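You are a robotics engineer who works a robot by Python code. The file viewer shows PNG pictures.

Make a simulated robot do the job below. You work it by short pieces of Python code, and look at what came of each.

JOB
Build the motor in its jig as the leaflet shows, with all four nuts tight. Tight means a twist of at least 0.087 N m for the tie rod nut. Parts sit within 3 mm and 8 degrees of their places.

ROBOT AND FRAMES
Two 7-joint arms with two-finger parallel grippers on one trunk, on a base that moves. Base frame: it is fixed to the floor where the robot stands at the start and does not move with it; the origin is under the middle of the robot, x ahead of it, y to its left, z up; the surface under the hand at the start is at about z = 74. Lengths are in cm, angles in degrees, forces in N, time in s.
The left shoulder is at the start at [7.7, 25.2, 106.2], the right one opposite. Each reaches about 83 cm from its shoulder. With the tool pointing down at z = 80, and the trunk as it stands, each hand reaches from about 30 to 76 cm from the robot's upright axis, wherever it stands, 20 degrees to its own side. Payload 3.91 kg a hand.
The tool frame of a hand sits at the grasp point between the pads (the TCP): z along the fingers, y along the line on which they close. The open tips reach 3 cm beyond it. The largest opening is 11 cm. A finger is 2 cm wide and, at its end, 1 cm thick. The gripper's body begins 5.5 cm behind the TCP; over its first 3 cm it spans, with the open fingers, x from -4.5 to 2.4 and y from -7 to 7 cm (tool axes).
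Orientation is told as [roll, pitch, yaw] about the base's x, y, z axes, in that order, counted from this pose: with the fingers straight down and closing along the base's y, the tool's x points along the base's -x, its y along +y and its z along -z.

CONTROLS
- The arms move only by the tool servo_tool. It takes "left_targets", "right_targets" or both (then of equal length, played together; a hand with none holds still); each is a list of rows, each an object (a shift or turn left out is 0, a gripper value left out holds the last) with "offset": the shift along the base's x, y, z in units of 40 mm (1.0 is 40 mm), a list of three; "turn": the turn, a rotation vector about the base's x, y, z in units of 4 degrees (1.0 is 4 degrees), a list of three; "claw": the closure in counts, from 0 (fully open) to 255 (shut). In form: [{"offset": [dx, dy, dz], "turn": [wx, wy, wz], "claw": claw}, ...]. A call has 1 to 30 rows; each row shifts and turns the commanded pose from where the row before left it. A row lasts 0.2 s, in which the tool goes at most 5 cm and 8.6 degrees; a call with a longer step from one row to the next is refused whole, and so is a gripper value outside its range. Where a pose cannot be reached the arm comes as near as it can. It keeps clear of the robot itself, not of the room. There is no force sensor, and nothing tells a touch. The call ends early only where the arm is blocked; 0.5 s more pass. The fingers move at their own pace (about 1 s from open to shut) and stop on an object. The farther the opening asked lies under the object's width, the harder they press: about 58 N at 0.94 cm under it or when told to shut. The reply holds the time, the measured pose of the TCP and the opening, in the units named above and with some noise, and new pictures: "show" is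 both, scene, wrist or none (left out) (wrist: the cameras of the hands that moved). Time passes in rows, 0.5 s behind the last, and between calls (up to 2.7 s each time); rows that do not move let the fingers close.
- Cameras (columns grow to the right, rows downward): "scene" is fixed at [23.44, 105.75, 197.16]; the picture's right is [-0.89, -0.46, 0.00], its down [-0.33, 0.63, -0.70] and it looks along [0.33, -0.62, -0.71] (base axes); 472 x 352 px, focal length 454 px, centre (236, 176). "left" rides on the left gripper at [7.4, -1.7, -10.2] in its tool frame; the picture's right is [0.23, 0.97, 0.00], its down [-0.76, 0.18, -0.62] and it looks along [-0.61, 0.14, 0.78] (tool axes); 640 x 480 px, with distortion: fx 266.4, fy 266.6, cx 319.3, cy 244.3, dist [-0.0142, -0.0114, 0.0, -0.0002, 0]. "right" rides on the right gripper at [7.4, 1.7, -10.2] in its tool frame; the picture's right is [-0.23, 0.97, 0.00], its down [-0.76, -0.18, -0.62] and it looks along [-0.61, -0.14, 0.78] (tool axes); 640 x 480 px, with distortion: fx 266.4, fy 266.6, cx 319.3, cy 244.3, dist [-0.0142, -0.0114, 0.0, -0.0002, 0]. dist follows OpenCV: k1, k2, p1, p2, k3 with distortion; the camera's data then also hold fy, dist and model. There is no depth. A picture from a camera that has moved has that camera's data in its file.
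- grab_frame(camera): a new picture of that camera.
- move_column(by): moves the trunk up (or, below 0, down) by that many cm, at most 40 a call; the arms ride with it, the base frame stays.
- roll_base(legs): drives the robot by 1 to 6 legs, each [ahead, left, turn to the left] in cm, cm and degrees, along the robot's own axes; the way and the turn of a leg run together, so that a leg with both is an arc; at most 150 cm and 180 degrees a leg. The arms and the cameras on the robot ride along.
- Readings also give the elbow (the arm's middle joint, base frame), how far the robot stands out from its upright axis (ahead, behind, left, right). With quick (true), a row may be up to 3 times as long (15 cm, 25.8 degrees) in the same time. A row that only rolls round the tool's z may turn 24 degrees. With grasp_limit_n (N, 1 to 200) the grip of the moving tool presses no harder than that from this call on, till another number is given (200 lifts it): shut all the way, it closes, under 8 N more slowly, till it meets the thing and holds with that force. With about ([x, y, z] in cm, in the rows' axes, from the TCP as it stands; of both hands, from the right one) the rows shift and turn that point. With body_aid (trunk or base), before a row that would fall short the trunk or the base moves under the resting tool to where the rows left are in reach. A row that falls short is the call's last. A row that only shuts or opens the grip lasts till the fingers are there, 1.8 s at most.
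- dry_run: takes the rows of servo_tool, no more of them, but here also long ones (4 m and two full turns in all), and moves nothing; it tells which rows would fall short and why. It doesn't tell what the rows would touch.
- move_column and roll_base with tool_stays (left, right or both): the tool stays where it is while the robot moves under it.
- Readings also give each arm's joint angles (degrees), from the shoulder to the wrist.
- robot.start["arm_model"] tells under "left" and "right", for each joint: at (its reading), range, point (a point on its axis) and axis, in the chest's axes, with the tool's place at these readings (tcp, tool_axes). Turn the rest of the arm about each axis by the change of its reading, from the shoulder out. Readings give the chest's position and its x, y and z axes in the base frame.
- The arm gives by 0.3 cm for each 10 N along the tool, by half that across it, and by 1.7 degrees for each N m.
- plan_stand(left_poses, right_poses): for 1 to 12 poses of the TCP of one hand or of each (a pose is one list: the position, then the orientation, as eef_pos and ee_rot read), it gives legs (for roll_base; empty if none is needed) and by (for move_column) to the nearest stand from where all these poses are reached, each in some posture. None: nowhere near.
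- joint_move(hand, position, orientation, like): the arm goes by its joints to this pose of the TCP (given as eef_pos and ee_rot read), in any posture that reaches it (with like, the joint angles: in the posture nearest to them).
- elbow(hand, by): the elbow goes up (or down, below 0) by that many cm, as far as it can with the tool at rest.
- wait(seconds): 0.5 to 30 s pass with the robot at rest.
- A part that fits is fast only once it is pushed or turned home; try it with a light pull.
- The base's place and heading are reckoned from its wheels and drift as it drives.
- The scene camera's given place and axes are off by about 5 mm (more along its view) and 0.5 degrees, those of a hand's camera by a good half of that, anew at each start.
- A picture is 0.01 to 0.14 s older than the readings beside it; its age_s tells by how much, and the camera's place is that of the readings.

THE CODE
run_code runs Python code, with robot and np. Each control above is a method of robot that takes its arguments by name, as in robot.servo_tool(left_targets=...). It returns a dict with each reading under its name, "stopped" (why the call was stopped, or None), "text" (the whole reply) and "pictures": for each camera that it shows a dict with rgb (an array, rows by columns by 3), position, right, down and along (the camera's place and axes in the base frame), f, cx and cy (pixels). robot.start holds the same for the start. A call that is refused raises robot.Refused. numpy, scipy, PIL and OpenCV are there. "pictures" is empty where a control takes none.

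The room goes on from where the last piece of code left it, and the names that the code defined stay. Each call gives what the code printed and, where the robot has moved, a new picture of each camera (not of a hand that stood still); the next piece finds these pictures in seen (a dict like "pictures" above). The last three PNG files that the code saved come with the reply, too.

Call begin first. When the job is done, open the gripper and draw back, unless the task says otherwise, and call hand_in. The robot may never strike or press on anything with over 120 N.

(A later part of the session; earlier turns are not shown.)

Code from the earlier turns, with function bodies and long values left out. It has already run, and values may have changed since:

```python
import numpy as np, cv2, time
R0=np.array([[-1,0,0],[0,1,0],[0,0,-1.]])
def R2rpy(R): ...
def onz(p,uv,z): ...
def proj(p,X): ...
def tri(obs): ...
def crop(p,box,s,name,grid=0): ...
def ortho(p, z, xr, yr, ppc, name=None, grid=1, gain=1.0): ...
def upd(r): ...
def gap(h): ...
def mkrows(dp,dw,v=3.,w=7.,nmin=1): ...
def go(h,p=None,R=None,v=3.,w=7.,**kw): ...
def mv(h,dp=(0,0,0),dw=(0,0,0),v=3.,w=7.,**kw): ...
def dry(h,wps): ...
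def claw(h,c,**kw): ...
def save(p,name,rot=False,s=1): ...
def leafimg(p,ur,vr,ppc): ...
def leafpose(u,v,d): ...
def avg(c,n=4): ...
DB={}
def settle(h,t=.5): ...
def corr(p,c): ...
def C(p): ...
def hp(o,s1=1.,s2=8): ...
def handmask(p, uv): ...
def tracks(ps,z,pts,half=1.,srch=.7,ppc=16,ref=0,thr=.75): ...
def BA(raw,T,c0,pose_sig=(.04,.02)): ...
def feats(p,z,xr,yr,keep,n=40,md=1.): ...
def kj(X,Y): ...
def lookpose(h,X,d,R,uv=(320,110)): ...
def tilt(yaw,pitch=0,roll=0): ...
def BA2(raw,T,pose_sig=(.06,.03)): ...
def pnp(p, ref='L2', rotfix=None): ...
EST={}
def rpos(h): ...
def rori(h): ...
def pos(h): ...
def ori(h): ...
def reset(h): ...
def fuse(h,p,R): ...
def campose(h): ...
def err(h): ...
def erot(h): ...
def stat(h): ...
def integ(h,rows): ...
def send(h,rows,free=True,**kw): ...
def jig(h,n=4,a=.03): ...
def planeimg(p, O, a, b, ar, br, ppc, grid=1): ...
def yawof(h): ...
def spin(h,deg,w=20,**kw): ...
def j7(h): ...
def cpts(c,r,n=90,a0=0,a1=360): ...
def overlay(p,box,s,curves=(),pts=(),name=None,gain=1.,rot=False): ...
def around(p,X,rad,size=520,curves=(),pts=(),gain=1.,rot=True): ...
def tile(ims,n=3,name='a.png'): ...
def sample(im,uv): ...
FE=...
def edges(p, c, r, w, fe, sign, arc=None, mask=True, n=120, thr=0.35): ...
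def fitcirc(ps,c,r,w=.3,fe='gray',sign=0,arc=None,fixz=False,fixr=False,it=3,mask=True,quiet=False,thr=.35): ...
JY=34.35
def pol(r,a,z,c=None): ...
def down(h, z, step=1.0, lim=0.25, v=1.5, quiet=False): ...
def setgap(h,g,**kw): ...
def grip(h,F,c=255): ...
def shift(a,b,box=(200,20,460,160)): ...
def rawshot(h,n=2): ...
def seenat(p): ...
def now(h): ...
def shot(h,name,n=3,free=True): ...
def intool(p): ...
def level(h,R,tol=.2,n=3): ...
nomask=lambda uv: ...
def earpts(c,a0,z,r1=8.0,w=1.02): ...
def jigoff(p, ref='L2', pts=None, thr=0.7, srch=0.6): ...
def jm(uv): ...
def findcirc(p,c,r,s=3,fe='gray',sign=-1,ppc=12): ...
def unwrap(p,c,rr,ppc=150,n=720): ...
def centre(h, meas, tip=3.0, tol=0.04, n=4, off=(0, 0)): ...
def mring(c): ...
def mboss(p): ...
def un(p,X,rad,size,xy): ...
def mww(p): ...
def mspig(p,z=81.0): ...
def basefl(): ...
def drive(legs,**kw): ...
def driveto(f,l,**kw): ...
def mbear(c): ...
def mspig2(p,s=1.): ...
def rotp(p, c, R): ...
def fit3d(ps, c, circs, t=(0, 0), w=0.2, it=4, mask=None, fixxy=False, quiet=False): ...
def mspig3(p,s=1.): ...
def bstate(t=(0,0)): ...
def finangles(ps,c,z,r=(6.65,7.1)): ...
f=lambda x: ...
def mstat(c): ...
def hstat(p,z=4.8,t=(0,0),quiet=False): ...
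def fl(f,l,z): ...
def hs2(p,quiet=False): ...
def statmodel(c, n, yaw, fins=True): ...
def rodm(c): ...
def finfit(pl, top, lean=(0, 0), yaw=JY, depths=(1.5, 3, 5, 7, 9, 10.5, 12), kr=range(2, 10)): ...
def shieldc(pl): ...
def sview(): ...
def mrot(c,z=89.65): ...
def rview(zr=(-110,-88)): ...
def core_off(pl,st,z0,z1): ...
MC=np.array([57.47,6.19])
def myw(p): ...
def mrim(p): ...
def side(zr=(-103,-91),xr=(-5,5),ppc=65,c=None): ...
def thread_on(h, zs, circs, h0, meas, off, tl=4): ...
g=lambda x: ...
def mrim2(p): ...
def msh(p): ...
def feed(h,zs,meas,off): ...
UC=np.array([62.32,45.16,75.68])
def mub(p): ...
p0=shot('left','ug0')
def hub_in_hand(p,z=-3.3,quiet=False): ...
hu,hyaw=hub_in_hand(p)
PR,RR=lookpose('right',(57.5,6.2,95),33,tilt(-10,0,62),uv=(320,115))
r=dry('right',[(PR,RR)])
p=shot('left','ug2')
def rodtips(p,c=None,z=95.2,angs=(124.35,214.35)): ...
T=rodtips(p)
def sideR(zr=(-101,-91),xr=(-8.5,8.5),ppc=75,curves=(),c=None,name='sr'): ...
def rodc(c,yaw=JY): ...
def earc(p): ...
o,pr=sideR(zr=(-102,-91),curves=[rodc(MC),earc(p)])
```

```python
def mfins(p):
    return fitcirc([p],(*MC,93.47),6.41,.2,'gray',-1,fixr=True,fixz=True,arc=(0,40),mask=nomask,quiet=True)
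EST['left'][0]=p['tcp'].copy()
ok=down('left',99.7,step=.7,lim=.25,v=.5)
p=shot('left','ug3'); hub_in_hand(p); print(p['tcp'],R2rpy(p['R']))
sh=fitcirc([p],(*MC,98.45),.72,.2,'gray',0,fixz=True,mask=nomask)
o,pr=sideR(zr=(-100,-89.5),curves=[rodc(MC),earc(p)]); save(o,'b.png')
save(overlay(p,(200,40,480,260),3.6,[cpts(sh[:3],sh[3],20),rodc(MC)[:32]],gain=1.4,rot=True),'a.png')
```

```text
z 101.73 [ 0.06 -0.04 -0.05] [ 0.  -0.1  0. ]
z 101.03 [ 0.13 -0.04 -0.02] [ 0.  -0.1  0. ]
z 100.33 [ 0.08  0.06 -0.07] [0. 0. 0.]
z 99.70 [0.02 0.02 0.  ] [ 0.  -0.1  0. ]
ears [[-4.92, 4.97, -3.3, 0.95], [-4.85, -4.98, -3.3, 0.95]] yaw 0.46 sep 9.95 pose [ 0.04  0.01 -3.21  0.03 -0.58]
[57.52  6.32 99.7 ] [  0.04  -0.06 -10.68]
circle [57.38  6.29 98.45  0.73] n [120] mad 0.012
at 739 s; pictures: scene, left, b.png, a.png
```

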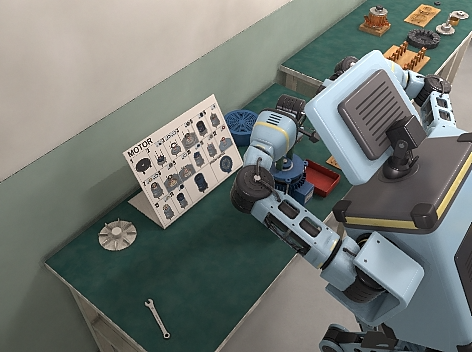

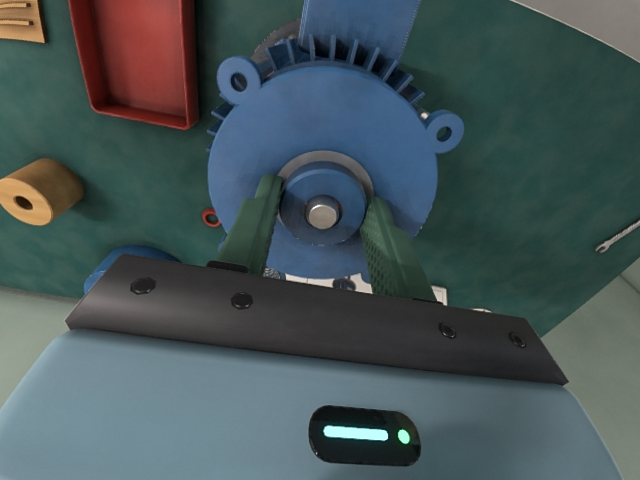

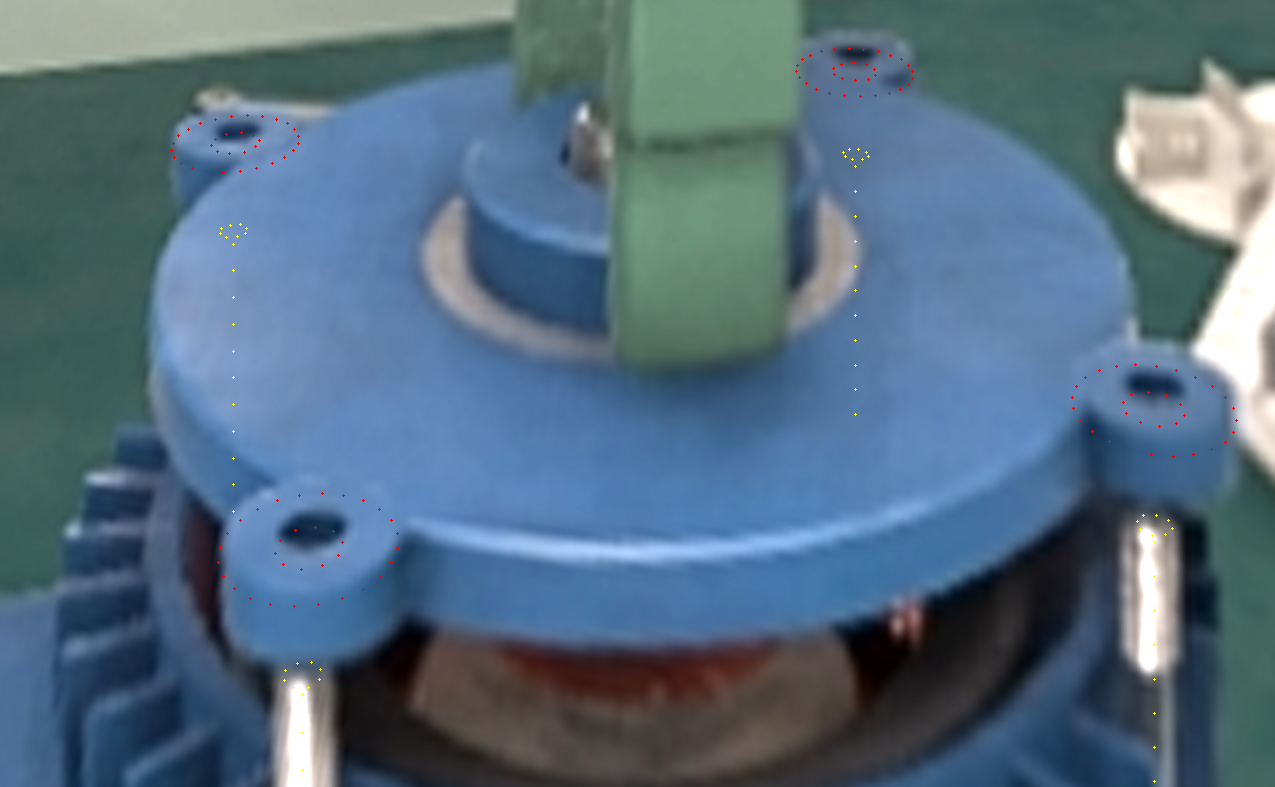

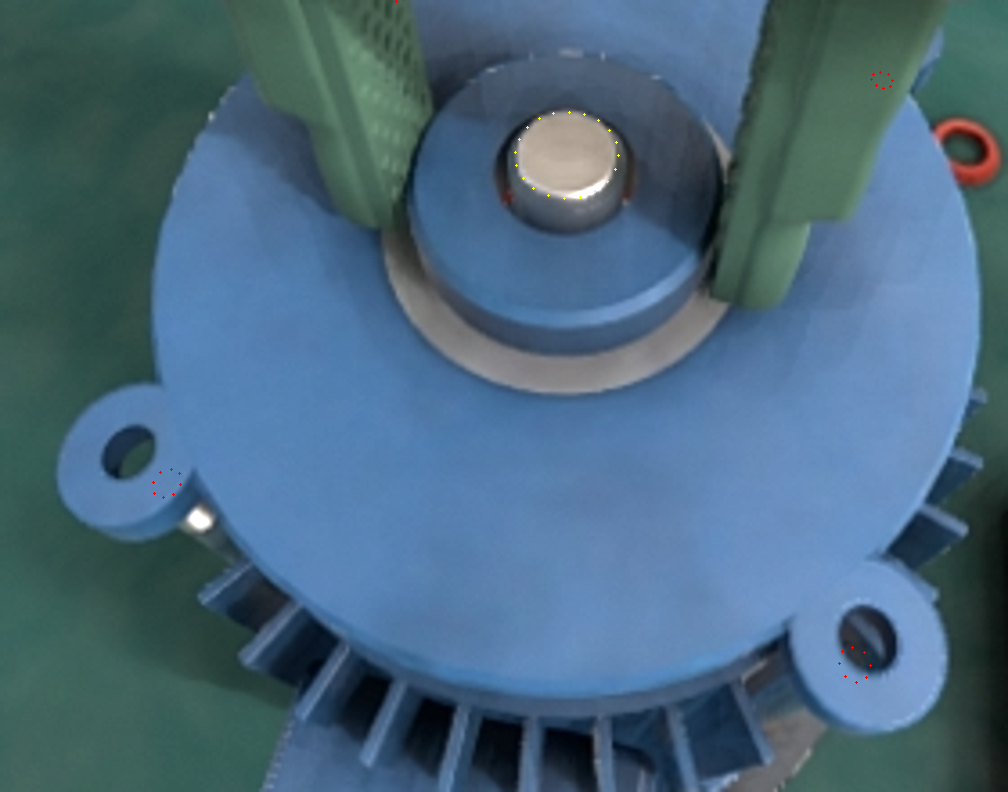

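```python
send('left',mkrows((-.08,-.02,0),(0,0,-.3)),free=False)
def ustep(dz):
    send('left',mkrows((0,0,dz),(0,0,0)),free=False); p=shot('left','ug3',free=False); y,a=hub_in_hand(p,quiet=True)
    sh=fitcirc([p],(*MC,98.45),.72,.25,'gray',0,fixz=True,mask=nomask,quiet=True)
    ez=p['tcp'][2]-pos('left')[2]
    print('z %.2f ez %.2f'%(pos('left')[2],ez),p['tcp'].round(2),R2rpy(p['R']).round(1),'held',y.round(2),'%.2f'%a,'shaft-tcp',(sh[:2]-p['tcp'][:2]).round(2))
    return p,ez,y
for i in range(13):
    p,ez,y=ustep(-.2)
    if ez>.3 or np.abs(y[3:5]).max()>1.8: break
o,pr=sideR(zr=(-99,-89.5)); save(o,'b.png')
```

```text
z 99.50 ez -0.02 [57.46  6.27 99.48] [ -0.   -0.1 -11.1] held [ 0.04  0.01 -3.19  0.09 -0.78] 0.42 shaft-tcp [ 0.01 -0.07]
z 99.30 ez -0.02 [57.53  6.22 99.28] [ -0.   -0.  -11.1] held [ 0.04  0.01 -3.19  0.01 -0.34] 0.42 shaft-tcp [-0.02 -0.06]
z 99.10 ez -0.07 [57.5   6.18 99.03] [ -0.   -0.  -11.2] held [ 0.04  0.01 -3.19 -0.1  -0.49] 0.40 shaft-tcp [-0.03 -0.03]
z 98.90 ez -0.12 [57.49  6.2  98.78] [ -0.    0.1 -11. ] held [ 0.04  0.01 -3.19 -0.07 -0.5 ] 0.43 shaft-tcp [-0.11 -0.03]
z 98.70 ez 0.00 [57.62  6.23 98.7 ] [  0.   0. -11.] held [ 0.03  0.01 -3.2  -0.28  0.91] 0.41 shaft-tcp [-0.07 -0.03]
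z 98.50 ez 0.09 [57.43  6.25 98.59] [ -0.   -0.1 -11.1] held [ 0.03  0.02 -3.21 -0.59  1.07] 0.29 shaft-tcp [-0.   -0.05]
z 98.30 ez 0.11 [57.54  6.15 98.41] [ -0.2   0.1 -11.1] held [ 0.03 -0.01 -3.21  0.49 -1.02] 0.40 shaft-tcp [-0.01 -0.04]
z 98.10 ez -0.02 [57.45  6.26 98.08] [ -0.1  -0.  -11. ] held [ 0.03 -0.01 -3.21  0.4  -0.72] 0.32 shaft-tcp [-0.02 -0.07]
z 97.90 ez -0.04 [57.58  6.19 97.86] [ -0.1  -0.  -11.1] held [ 0.03 -0.   -3.2   0.32 -0.72] 0.32 shaft-tcp [-0.06 -0.03]
z 97.70 ez 0.11 [57.47  6.33 97.81] [ -0.1  -0.1 -11.1] held [ 0.03 -0.   -3.21  0.22 -0.21] 0.39 shaft-tcp [-0.01 -0.02]
z 97.50 ez 0.17 [57.43  6.19 97.67] [ -0.1  -0.  -11.1] held [ 0.02 -0.   -3.2   0.23 -0.34] 0.44 shaft-tcp [-0.   -0.01]
z 97.30 ez 0.36 [57.43  6.19 97.66] [ -0.1  -0.  -11.1] held [ 0.02 -0.   -3.21  0.21 -0.28] 0.39 shaft-tcp [-0.02 -0.01]
at 746 s; pictures: scene, left, b.png
```

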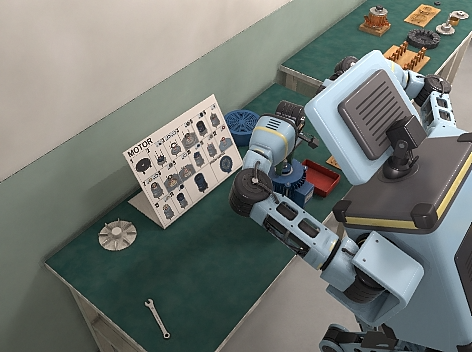

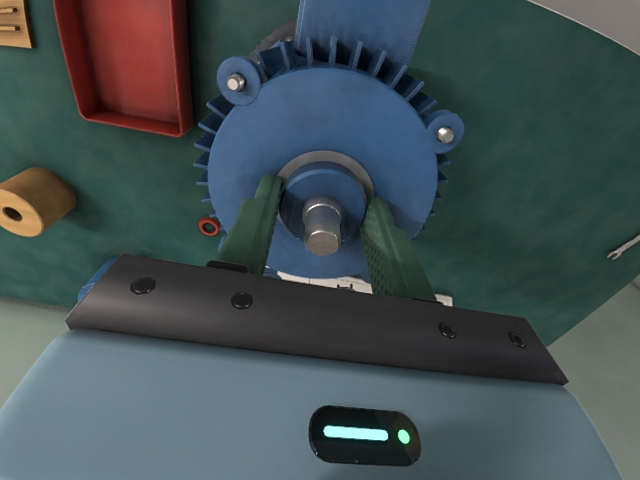

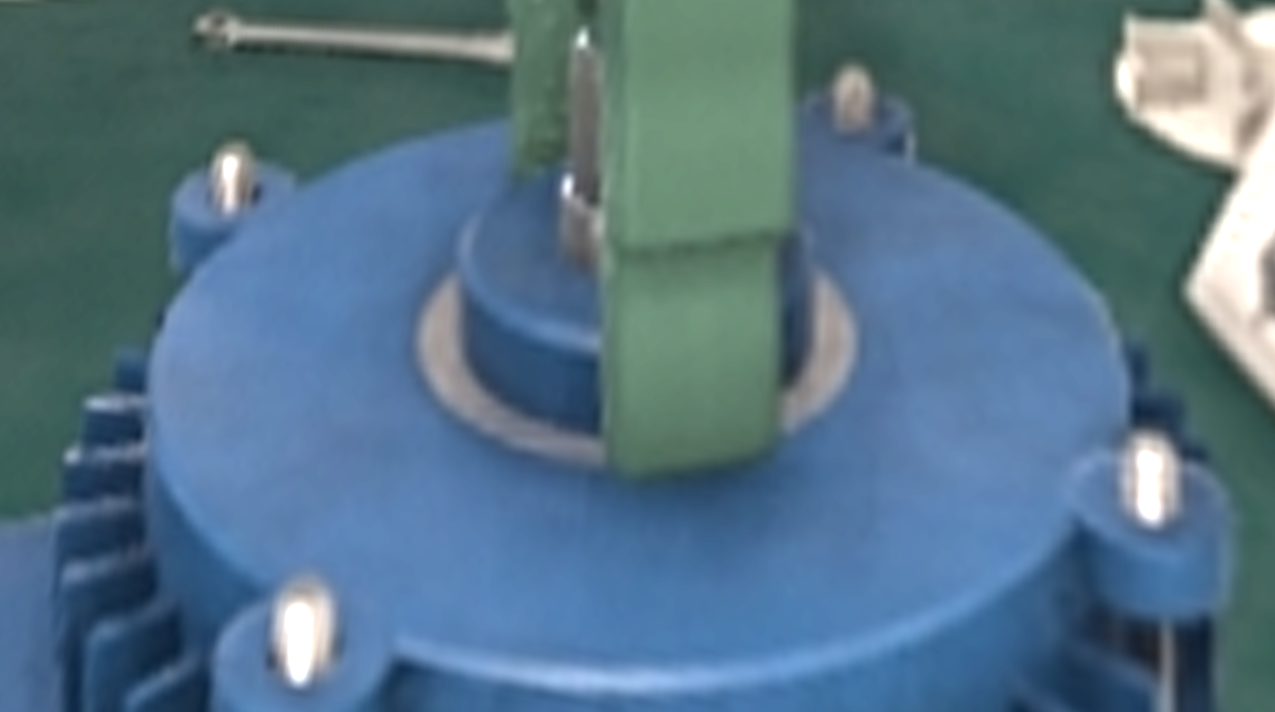

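```python
send('left',mkrows((0,0,.25),(0,0,0)),free=False); setgap('left',7); settle('left'); mv('left',(0,0,6),v=2); reset('left'); settle('left')
p=shot('left','up1'); y=fit3d([p],(*MC,94.46),[(6.4,0,'gray',-1),(2.92,0,'gray',-1,(0,90))],w=.2)
im0=overlay(p,(200,20,450,270),2.8,[rodc(y)[:32]],gain=1.4,rot=True)
go('left',(60,30,106)); 
reset('right'); go('right',(50,-22,104),tilt(-10)); setgap('right',3)
N0=np.array([42.2,-33.5,75.2]); ims=[im0]
go('right',(43,-33.5,82),tilt(-10.65)); settle('right'); shot('right','N0'); stat('right')
go('right',(42.2,-31,80.5),tilt(-100.65)); settle('right'); shot('right','N1'); stat('right')
for n in('N0','N1'): ims.append(around(C(n),(42.8,-31.1,75.2),1.6,700,gain=1.0))
tile(ims)
```

```text
fit3d [57.6   6.23 94.34 -0.53  0.12] n 138 mad 0.013
big error [-0.02  0.18  0.56] [-0.06  0.21  0.5 ]
right est [ 42.88 -33.55  81.96] [  0.3   0.1 -10.6] err [-0.08 -0.02 -0.02] [ 0.1  0.  -0.1] gap 3.53 j [ 115.   87.  -92.  117.  -94.   82. -149.] t 759.6
right est [ 42.18 -30.98  80.59] [   0.1    0.1 -100.8] err [-0.02  0.02  0.08] [-0.1 -0.1 -0. ] gap 3.05 j [108.  86. -88. 121. -97.  80. -53.] t 763.2
at 763 s; pictures: scene, right, left
```

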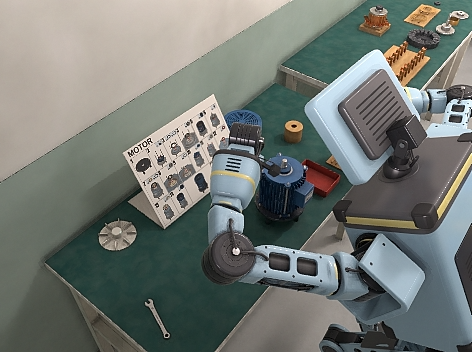

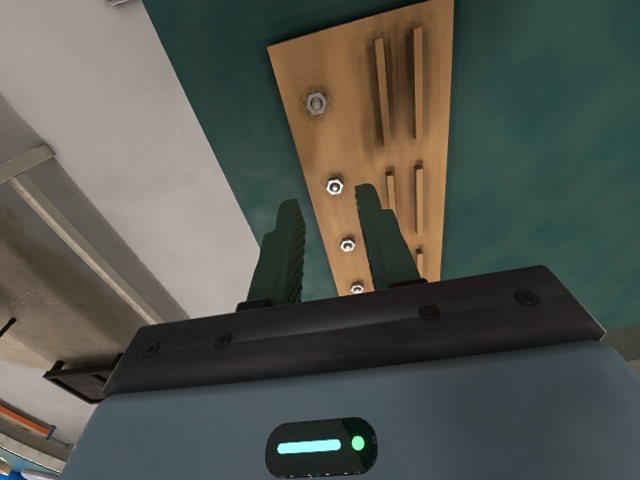

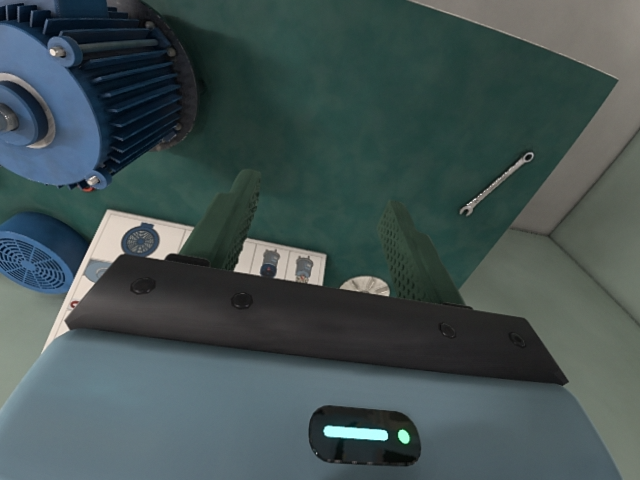

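View /workdir/runs/start0/a.png

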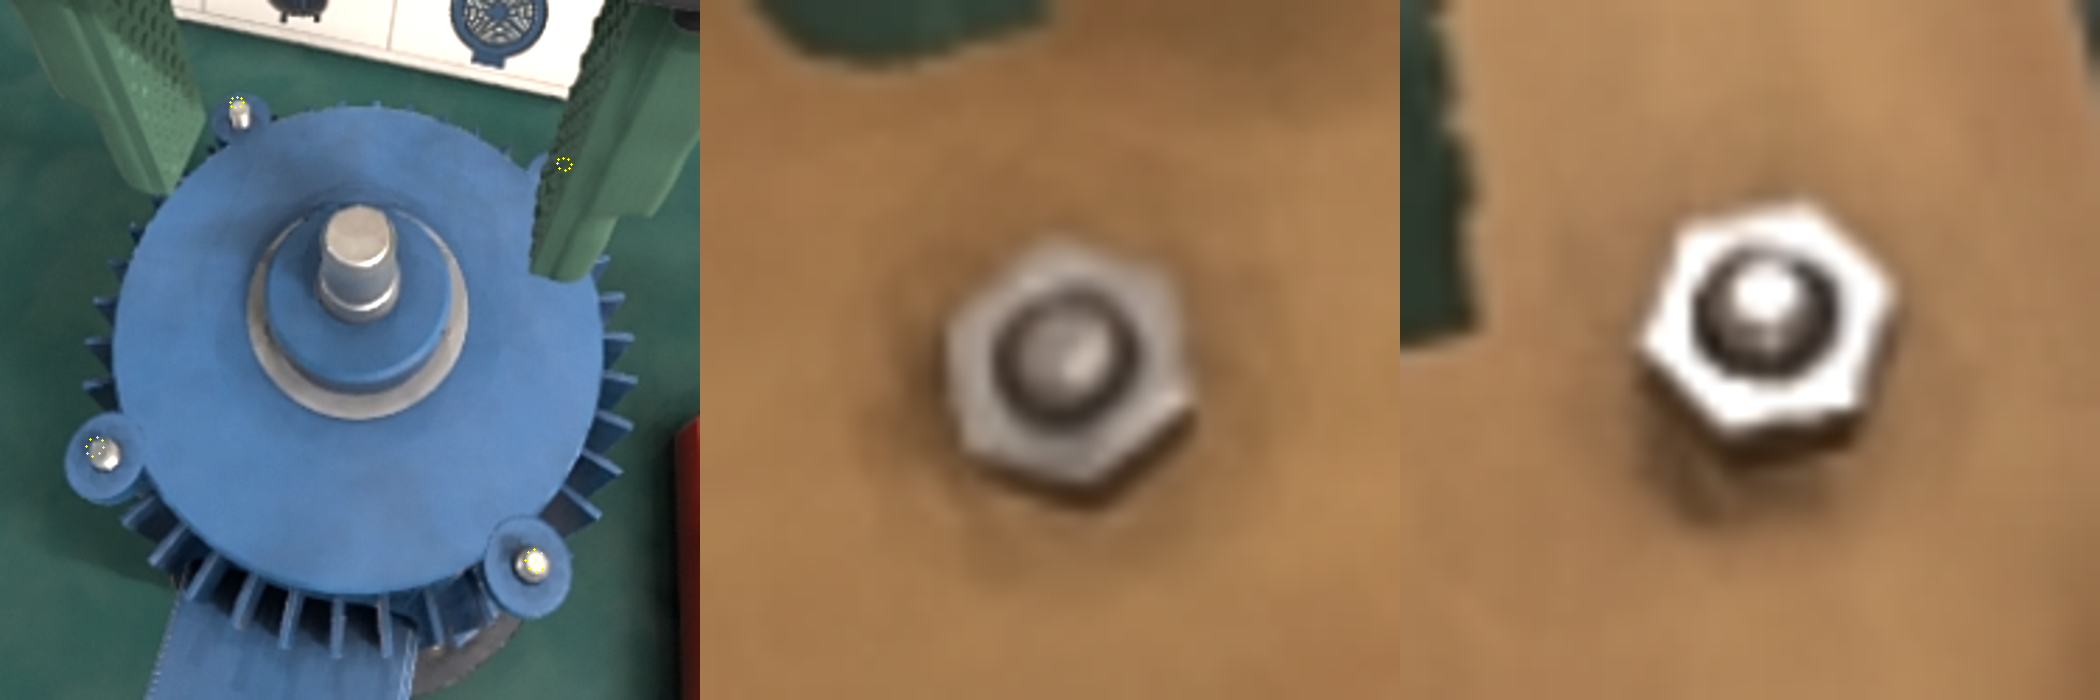

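```python
lib11=r'''
def hexpts(c,a,af=1.0,n=5,lim=.8):
    P=[];N=[]
    for k in range(6):
        t=np.radians(a+60*k);u=np.array([np.cos(t),np.sin(t),0]);v=np.array([-u[1],u[0],0])
        for s in np.linspace(-lim,lim,n): P.append(np.array(c[:3])+u*af/2+v*s*af*.2887);N.append(u)
    return np.array(P),np.array(N)
def hexangle(p,c,fe='gray',r=(.5,.58)):
    # direction of a flat's normal (mod 60) from the six-fold ripple near the corners
    t=np.radians(np.arange(0,360,3)); rs=np.linspace(*r,5)
    P=np.stack([c[0]+rs[:,None]*np.cos(t),c[1]+rs[:,None]*np.sin(t),np.full((5,len(t)),c[2])],-1)
    g=sample(FE[fe](p['rgb'].astype('f4')),proj(p,P.reshape(-1,3)).reshape(5,-1,2)).mean(0)
    z=((g-g.mean())*np.exp(6j*t)).mean(); return (np.degrees(np.angle(z))/6+30)%60,abs(z)
FE['b']=lambda a:a[...,2]
FE['r']=lambda a:a[...,0]
def nutfind(p,c,s=.6,fe='b'):
    # bright ring (r .33 to .5) round a dark hole
    ppc=40;e=s+.8;o=FE[fe](ortho(p,c[2],(c[0]-e,c[0]+e),(c[1]-e,c[1]+e),ppc,grid=0).astype('f4'))
    k=int(.75*ppc);Y,X=np.mgrid[-k:k+1,-k:k+1];rr=np.hypot(X,Y)/ppc
    w=((rr>.35)&(rr<.5))*1.;w=w/w.sum();w2=((rr>.6)&(rr<.75))*1.;w3=((rr>.22)&(rr<.3))*1.;w=w-.6*w2/w2.sum()-.4*w3/w3.sum()
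    cc=cv2.matchTemplate(o,w.astype('f4'),cv2.TM_CCORR);a,b=np.unravel_index(cc.argmax(),cc.shape)
    return np.array([c[0]+e-(a+k+.5)/ppc,c[1]+e-(b+k+.5)/ppc,c[2]])
'''
open('lib11.py','w').write(lib11); exec(lib11)
NUT=[]
for c in [(43.7,-26.2,75.6),(42.8,-31.05,75.6),(41.9,-35.9,75.6),(41,-40.75,75.6)]:
    ps=[C('N0'),C('N1')]
    ks=[nutfind(p,c) for p in ps]; X,e=tri([(p,proj(p,k)) for p,k in zip(ps,ks)])
    print(X,[np.round(hexangle(p,onz(p,proj(p,k),X[2]),'b'),1) for p,k in zip(ps,ks)],e); NUT.append(X)
tile([around(p,X,1.1,240,[hexpts(X,hexangle(p,X,'b')[0])[0]]) for p in ps for X in NUT],4)
```

```text
[ 43.56 -26.26  75.1 ] [array([19.8,  8.4]), array([19.1,  8.3])] [array([ 0.2, -0.3]), array([0.3, 0.2])]
[ 42.64 -31.18  75.14] [array([18.2,  7.9]), array([18.7, 21.5])] [array([ 0.2, -0.3]), array([0.3, 0.2])]
[ 41.71 -36.08  75.16] [array([19.7, 12.8]), array([19.3, 16. ])] [array([ 0.1, -0.3]), array([0.2, 0.1])]
[ 40.8  -41.    75.16] [array([20.2, 11.3]), array([18.9, 14.9])] [array([-0.,  0.]), array([-0., -0.])]
at 763 s; pictures: a.png
```

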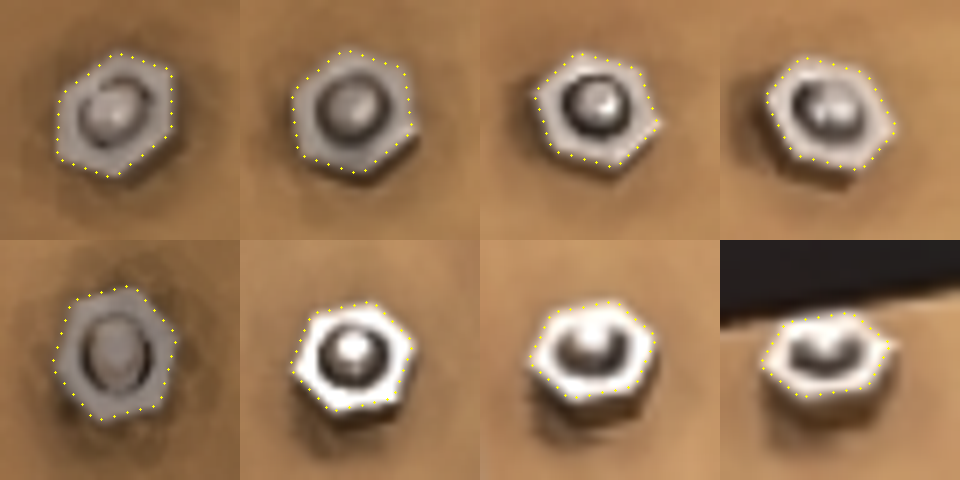

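```python
def tile(ims,n=3,name='a.png'):
    ims=list(ims); H=max(i.shape[0] for i in ims);W=max(i.shape[1] for i in ims)
    ims=[np.pad(i,((0,H-i.shape[0]),(0,W-i.shape[1]),(0,0))) for i in ims]
    n=min(n,len(ims))
    while len(ims)%n: ims.append(np.zeros_like(ims[0]))
    o=np.vstack([np.hstack(ims[i:i+n]) for i in range(0,len(ims),n)])
    save(o,name,s=min(1,1900/max(o.shape[:2])))
def picknut(X,yaw=-70.65):
    setgap('right',2.6,grasp_limit_n=200)
    go('right',(*X[:2],82),tilt(yaw)); go('right',(*X[:2],78.9),v=1.5); settle('right'); level('right',tilt(yaw),.25)
    p,x=centre('right',lambda p:nutfind(p,(*X[:2],75.15),1.),tol=.035,n=6)
    print('hex',hexangle(p,x,'b'))
    down('right',77.92,step=.5,lim=.25)
    p=shot('right','ng0'); x=nutfind(p,(*X[:2],75.15)); print(x,p['tcp'],'in tool',(R0@p['R'].T@(x-p['tcp'])))
    grip('right',15); p0=shot('right','ng1')
    send('right',mkrows((0,0,1.5),(0,0,0),v=.5)); settle('right'); p=shot('right','ng2')
    print('slip px',shift(p0,p,(318,196,338,216)),'gap',gap('right'))
    return p0,p
p0,p=picknut(NUT[0]); q=intool(p); hn=nutfind(q,(0,0,75.15-p0['tcp'][2])); print(hn,p0['tcp'])
tile([overlay(intool(q_),(295,175,365,235),9,[hexpts(hn,30)[0]],gain=1.2,rot=True) for q_ in(C('ng0'),p0,p)])
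```

```text
tcp [ 43.74 -26.32  78.94] [ -0.2   0.2 -70.6] target [ 43.67 -26.27  75.15] d [-0.05  0.05]
  tcp [ 43.6  -26.31  78.9 ] [ -0.2   0.  -70.7] target [ 43.55 -26.27  75.15] d [-0.04  0.04]
  tcp [ 43.6  -26.27  78.9 ] [ -0.2   0.1 -70.7] target [ 43.57 -26.32  75.15] d [-0.01 -0.05]
  tcp [ 43.59 -26.28  78.9 ] [ -0.2   0.1 -70.7] target [ 43.57 -26.35  75.15] d [-0.01 -0.07]
  tcp [ 43.59 -26.34  78.85] [ -0.2   0.1 -70.6] target [ 43.55 -26.3   75.15] d [-0.04  0.03]
  tcp [ 43.59 -26.34  78.86] [ -0.2   0.1 -70.6] target [ 43.52 -26.3   75.15] d [-0.06  0.03]
hex (np.float64(19.658236642422622), np.float64(9.08398189527761))
z 78.40 [ 0.06 -0.03 -0.09] [-0.2  0.  -0.1]
z 77.92 [0.06 0.03 0.04] [-0.2  0.  -0.1]
[ 43.6  -26.32  75.15] [ 43.57 -26.3   77.95] in tool [ 0.03  0.03 -2.8 ]
grip gap 0.92
slip px [3.27 6.16] gap 0.92
[ 0.24 -0.06 -2.8 ] [ 43.57 -26.3   77.95]
at 775 s; pictures: scene, right, a.png
```

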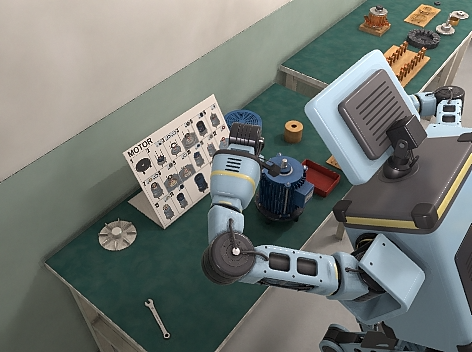

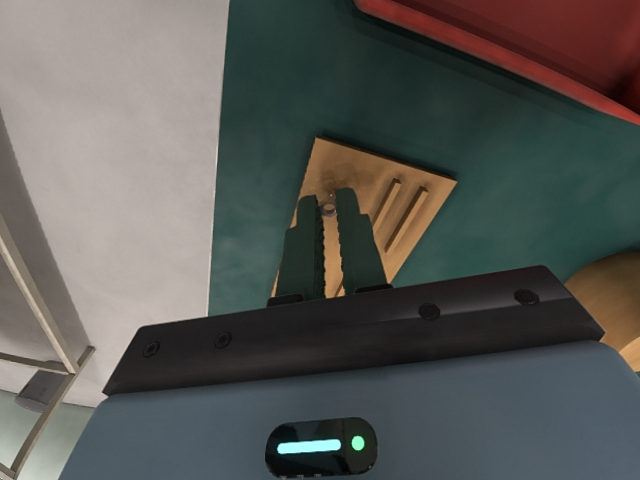

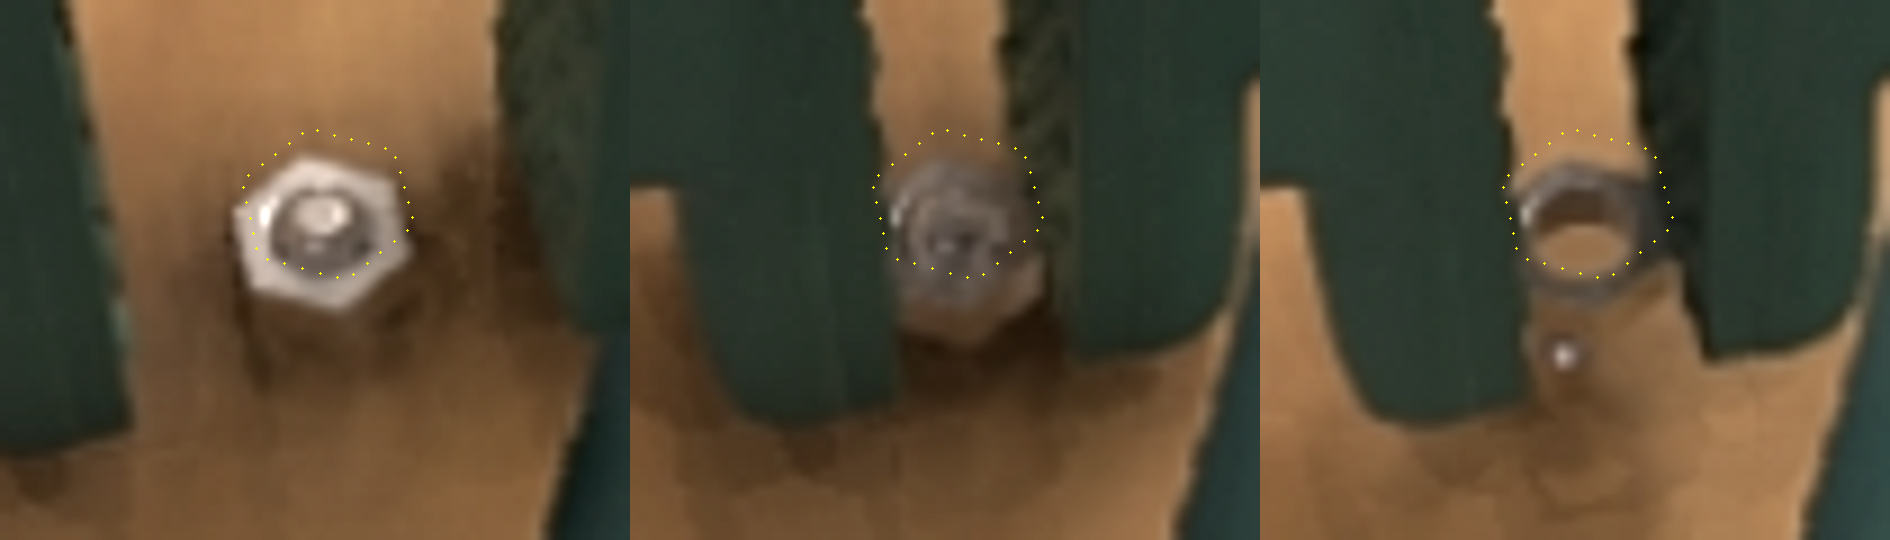

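```python
reset('left'); PS,RS=lookpose('left',(57.5,6.2,95),36,tilt(-10,0,-72),uv=(320,115)); print(PS)
r=dry('left',[(PS,RS)])
if 'every row' in r['text']: go('left',PS,RS); setgap('left',9); settle('left'); stat('left')
MC=np.array([57.52,6.18]); ROD=[pol(7,JY+90*i,95.2,MC) for i in range(4)]
go('right',(45,-26,102)); go('right',(*ROD[2][:2],102),tilt(-10.65)); go('right',(*ROD[2][:2],99.6),v=1); settle('right'); level('right',tilt(-10.65)); stat('right')
p=shot('right','nr0')
def mplate(p): return fitcirc([p],(*MC,94.4),6.4,.25,'gray',-1,fixz=True,fixr=True,mask=nomask,quiet=True)
print(mplate(p),fitcirc([p],(*MC,94.46),2.92,.2,'gray',-1,fixz=True,fixr=True,mask=nomask,quiet=True))
def sideN(k,half=2.2,ppc=140,zr=(-98,-93.2)):
    reset('left'); pl=shot('left','sn'); c=ROD[k][:2]
    d=pl['position']-np.r_[c,0]; d[2]=0; d/=np.linalg.norm(d)
    return planeimg(pl,(*c,0),np.cross([0,0,1],d),(0,0,-1),(-half,half),zr,ppc,grid=.5)
tile([overlay(p,(285,150,375,240),7.5,[cpts(ROD[2],.2,12),cpts((*ROD[2][:2],94.46),.94,30)],gain=1.3,rot=True),sideN(2)])
```

```text
[ 61.17  29.52 102.79]
every row is in reach
left est [ 61.18  29.56 102.82] [-71.8  -0.2 -10.2] err [-0.02 -0.01  0.03] [ 0. -0. -0.] gap 8.99 j [ 105.   68.  -66.  109.  -33.   57. -155.] t 778.7
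right est [51.71  2.23 99.6 ] [ -0.1   0.1 -10.6] err [-0.01  0.02  0.05] [-0.  0. -0.] gap 0.92 j [135.  29. -83. 112. -74.  98. -94.] t 785.6
[57.56  6.26 94.4   6.4 ] [57.61  6.22 94.46  2.92]
at 786 s; pictures: scene, right, left, a.png
```

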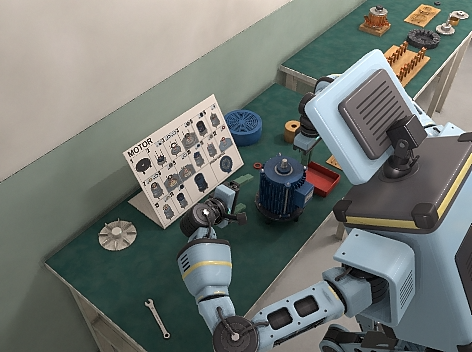

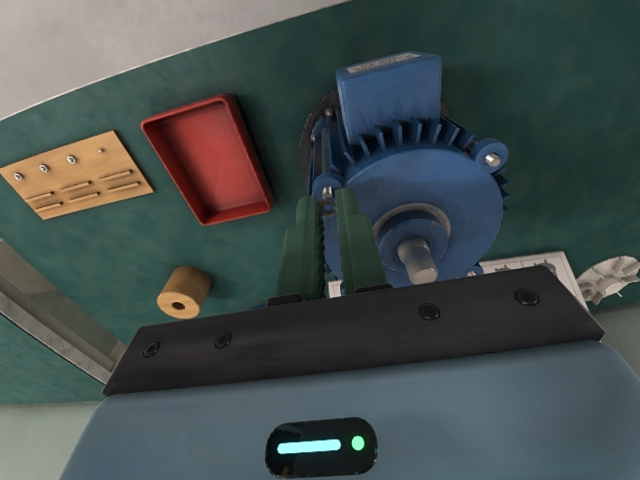

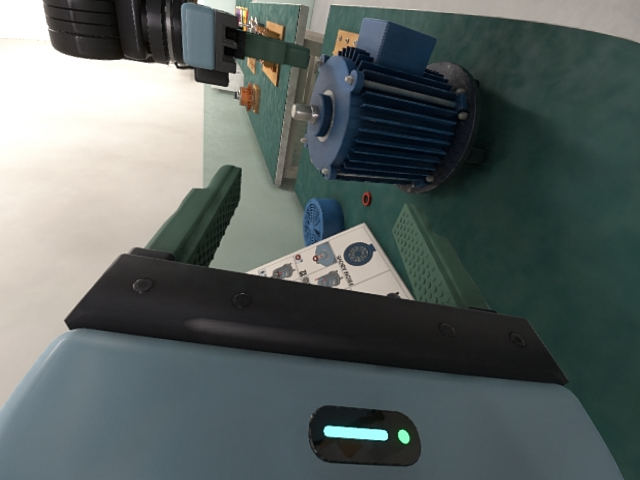

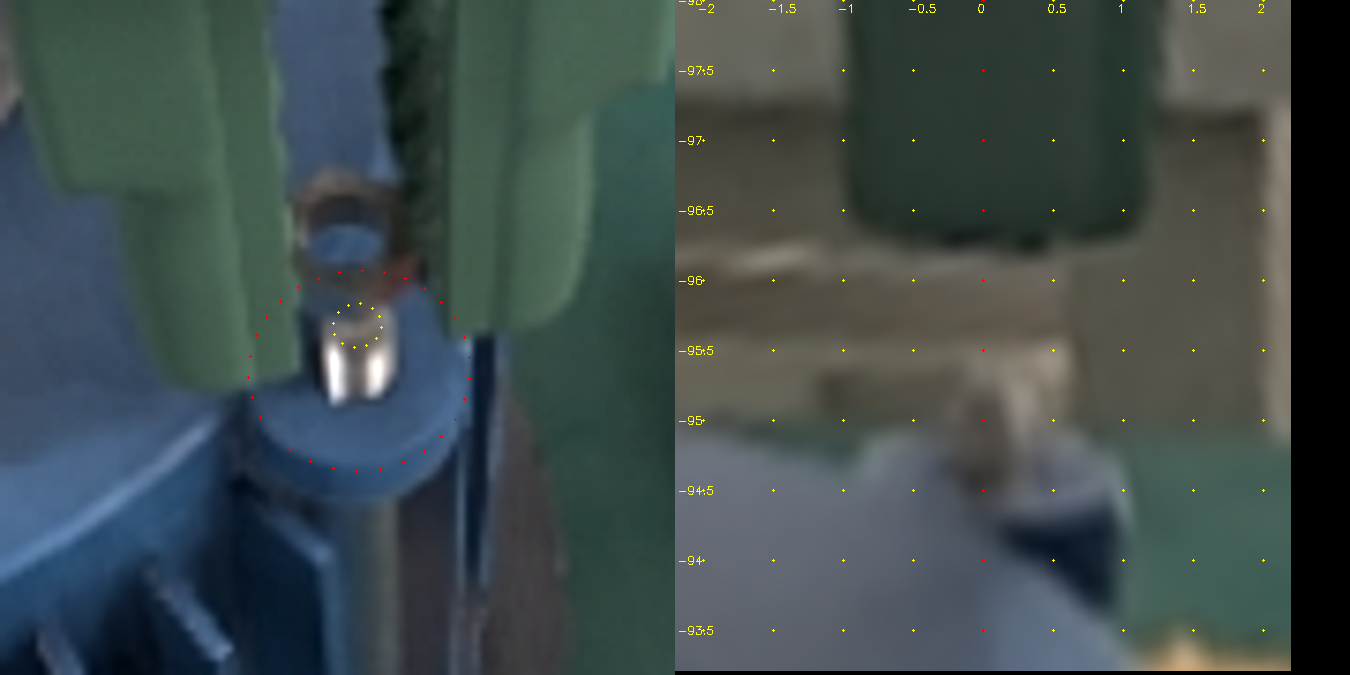

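```python
import inspect
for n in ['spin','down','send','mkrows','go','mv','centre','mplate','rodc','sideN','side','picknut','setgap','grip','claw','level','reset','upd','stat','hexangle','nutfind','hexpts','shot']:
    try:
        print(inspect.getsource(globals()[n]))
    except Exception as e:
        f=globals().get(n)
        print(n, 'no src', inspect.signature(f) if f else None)
stat()
```

```text
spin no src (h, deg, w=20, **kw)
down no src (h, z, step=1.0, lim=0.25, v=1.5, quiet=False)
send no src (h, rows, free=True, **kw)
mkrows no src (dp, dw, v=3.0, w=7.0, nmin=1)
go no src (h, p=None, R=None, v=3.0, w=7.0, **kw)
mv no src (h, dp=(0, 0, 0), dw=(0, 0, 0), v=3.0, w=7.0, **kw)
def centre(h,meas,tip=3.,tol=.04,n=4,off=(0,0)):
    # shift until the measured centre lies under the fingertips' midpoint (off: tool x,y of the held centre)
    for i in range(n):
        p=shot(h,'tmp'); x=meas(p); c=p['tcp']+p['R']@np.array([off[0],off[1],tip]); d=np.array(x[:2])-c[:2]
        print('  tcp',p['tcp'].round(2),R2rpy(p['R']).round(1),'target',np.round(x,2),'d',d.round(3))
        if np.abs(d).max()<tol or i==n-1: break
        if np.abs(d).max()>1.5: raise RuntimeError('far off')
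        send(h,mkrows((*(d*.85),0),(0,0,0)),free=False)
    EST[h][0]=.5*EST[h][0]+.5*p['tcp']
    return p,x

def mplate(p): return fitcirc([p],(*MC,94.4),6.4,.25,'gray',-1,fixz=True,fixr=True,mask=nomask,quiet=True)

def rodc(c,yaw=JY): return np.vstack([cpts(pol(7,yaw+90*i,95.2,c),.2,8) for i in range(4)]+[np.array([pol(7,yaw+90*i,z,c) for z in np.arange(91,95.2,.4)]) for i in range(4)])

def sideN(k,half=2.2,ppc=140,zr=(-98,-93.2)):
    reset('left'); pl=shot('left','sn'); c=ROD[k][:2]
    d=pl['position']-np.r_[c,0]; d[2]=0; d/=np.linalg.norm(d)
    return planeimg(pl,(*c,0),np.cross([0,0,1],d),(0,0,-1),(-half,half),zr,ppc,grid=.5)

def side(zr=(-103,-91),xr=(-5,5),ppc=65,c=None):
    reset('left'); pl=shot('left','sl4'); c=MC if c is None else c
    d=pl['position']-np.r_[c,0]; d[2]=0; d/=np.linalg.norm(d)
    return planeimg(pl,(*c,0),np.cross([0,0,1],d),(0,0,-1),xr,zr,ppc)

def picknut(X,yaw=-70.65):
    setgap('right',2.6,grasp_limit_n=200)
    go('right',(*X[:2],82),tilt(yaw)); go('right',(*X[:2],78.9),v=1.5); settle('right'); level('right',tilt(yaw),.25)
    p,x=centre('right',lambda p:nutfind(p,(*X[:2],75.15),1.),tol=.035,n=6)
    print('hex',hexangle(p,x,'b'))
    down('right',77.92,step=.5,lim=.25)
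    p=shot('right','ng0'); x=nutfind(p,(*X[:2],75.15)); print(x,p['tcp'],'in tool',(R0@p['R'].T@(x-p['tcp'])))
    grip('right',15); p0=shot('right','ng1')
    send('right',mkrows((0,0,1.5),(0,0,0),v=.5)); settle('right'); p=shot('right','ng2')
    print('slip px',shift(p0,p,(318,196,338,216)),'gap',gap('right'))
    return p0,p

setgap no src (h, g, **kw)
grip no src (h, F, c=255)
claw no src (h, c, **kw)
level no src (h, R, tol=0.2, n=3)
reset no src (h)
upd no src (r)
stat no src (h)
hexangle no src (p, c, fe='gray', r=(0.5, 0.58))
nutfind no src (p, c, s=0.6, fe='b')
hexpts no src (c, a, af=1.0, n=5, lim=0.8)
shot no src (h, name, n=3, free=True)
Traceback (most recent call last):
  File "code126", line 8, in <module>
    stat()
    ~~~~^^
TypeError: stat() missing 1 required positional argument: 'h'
at 786 s; pictures: none, as the robot has not moved
```

```python
stat('right'); stat('left')
import dis
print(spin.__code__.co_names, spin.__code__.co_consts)
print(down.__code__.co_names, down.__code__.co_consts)
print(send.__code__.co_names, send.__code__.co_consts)
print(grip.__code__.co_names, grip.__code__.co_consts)
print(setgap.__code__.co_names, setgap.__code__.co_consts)
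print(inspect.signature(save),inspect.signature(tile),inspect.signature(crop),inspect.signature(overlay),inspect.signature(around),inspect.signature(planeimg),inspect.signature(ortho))
p=shot('right','n0a'); print(mplate(p), p['tcp'], R2rpy(p['R']))
print(ROD, MC)
im=sideN(2)
print(type(im))
```

```text
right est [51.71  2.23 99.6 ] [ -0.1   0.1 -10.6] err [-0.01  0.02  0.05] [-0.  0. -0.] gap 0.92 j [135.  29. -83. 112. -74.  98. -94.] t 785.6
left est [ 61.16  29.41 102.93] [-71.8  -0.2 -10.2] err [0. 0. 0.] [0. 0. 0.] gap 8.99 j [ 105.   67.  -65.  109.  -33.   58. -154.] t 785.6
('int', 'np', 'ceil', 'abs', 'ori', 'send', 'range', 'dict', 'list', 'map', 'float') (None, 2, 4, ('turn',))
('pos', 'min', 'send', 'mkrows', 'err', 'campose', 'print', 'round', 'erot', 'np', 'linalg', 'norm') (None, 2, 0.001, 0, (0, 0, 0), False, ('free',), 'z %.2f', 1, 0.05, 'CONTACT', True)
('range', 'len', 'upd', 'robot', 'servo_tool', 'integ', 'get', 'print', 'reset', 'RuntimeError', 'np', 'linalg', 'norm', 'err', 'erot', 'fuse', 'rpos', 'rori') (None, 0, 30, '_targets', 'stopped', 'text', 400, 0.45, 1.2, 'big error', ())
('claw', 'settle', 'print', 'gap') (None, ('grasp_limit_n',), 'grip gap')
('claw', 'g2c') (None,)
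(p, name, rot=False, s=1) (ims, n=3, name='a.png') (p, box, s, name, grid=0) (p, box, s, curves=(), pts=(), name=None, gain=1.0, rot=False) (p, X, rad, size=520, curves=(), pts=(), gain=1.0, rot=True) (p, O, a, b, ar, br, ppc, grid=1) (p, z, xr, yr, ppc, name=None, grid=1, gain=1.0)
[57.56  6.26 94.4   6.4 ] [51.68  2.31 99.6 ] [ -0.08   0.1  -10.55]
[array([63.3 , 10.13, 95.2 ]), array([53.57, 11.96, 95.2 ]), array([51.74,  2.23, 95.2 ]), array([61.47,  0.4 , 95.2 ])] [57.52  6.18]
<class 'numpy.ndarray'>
at 786 s; pictures: none, as the robot has not moved
```

```python
def nutview(h='right',name='tmp',size=600):
    p=shot(h,name)
    X=p['tcp']+p['R']@np.array([0,0,3.0])
    return p,around(p,X,2.2,size=size)
p,a=nutview()
tile([a,sideN(2)],2,'a.png')
```

```text
at 786 s; pictures: a.png
```

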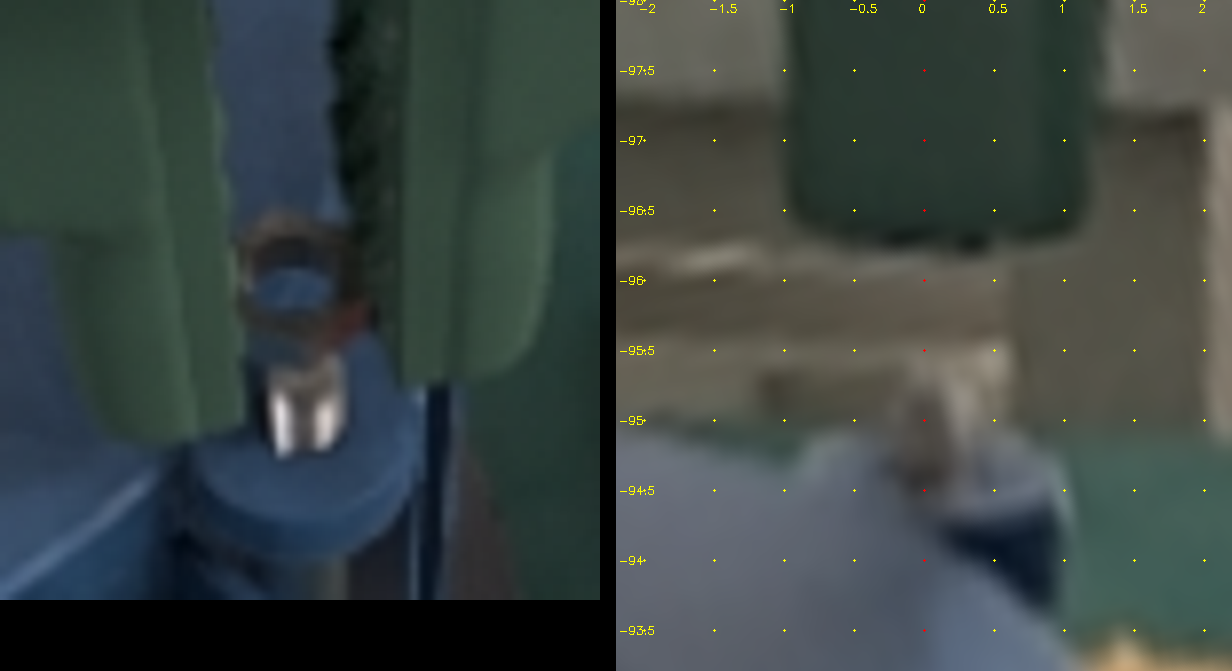

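```python
down('right',98.7,step=.45,lim=.2)
p,a=nutview(); s1=sideN(2); print(mplate(p),p['tcp'])
tile([a,s1],2,'a.png')
```

```text
z 99.15 [ 0.03  0.29 -0.06] [0.1 0.2 0.1]
CONTACT [51.71  2.23 99.15] [ 0.03  0.29 -0.06]
[57.64  6.31 94.4   6.4 ] [51.73  2.44 99.11]
at 786 s; pictures: scene, right, a.png
```

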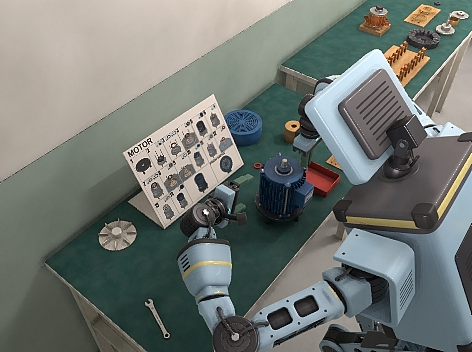

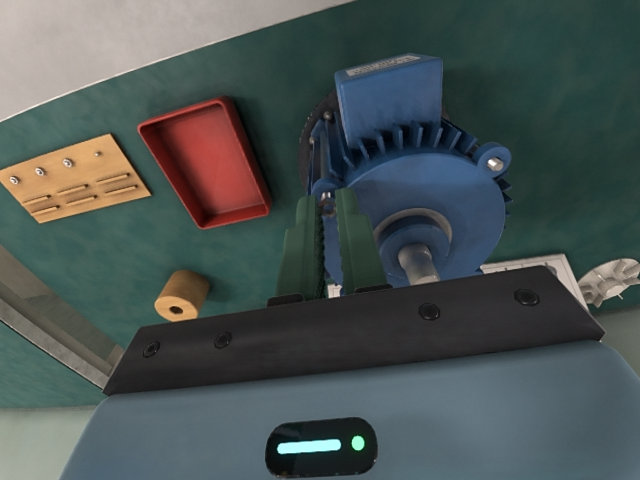

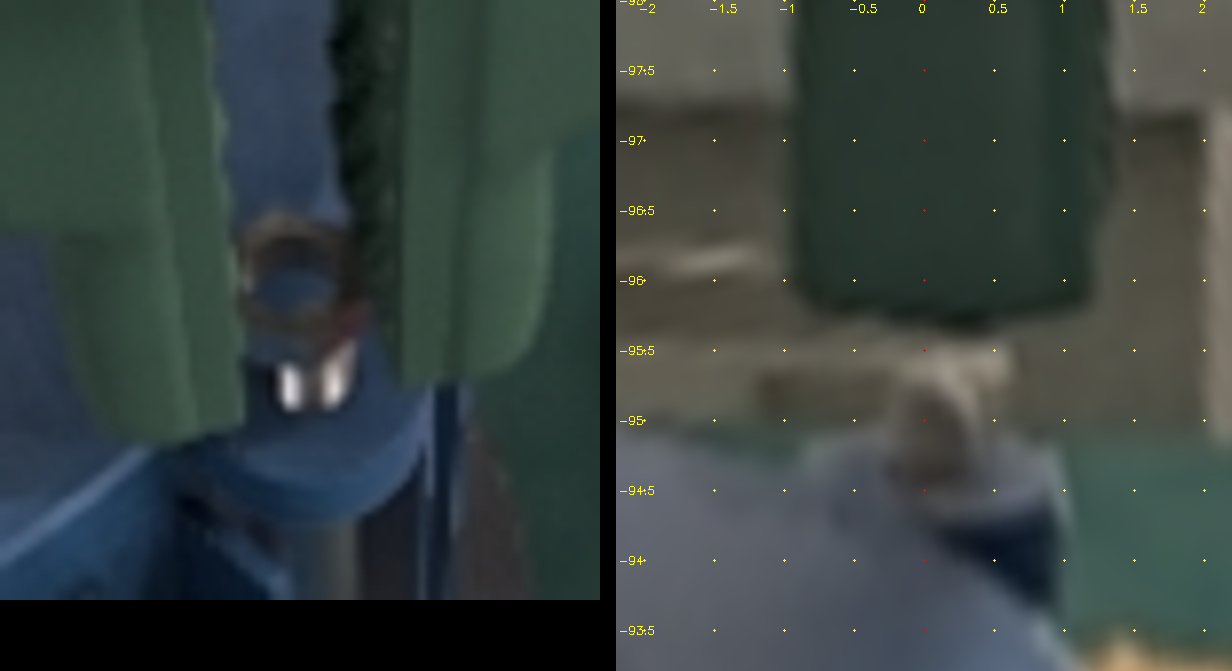

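```python
def mrod(k):
    def f(p):
        c=mplate(p); return pol(7,JY+90*k,95.2,c[:2])
    return f
reset('right')
p,x=centre('right',mrod(2),tip=3.2,tol=.03,n=6,off=(0.03,0))
p,a=nutview(); s1=sideN(2)
tile([a,s1],2,'a.png')
```

```text
tcp [51.73  2.49 99.11] [  0.    0.3 -10.5] target [51.86  2.41 95.2 ] d [ 0.18 -0.09]
  tcp [51.84  2.37 99.02] [  0.    0.2 -10.5] target [51.73  2.36 95.2 ] d [-0.06 -0.02]
  tcp [51.83  2.36 99.14] [  0.    0.2 -10.5] target [51.76  2.33 95.2 ] d [-0.03 -0.04]
  tcp [51.83  2.35 99.14] [  0.    0.2 -10.5] target [51.76  2.32 95.2 ] d [-0.03 -0.04]
  tcp [51.76  2.26 99.14] [  0.1   0.2 -10.5] target [51.79  2.29 95.2 ] d [0.07 0.01]
  tcp [51.93  2.24 99.1 ] [  0.1   0.2 -10.5] target [51.85  2.33 95.2 ] d [-0.04  0.07]
at 789 s; pictures: scene, a.png
```

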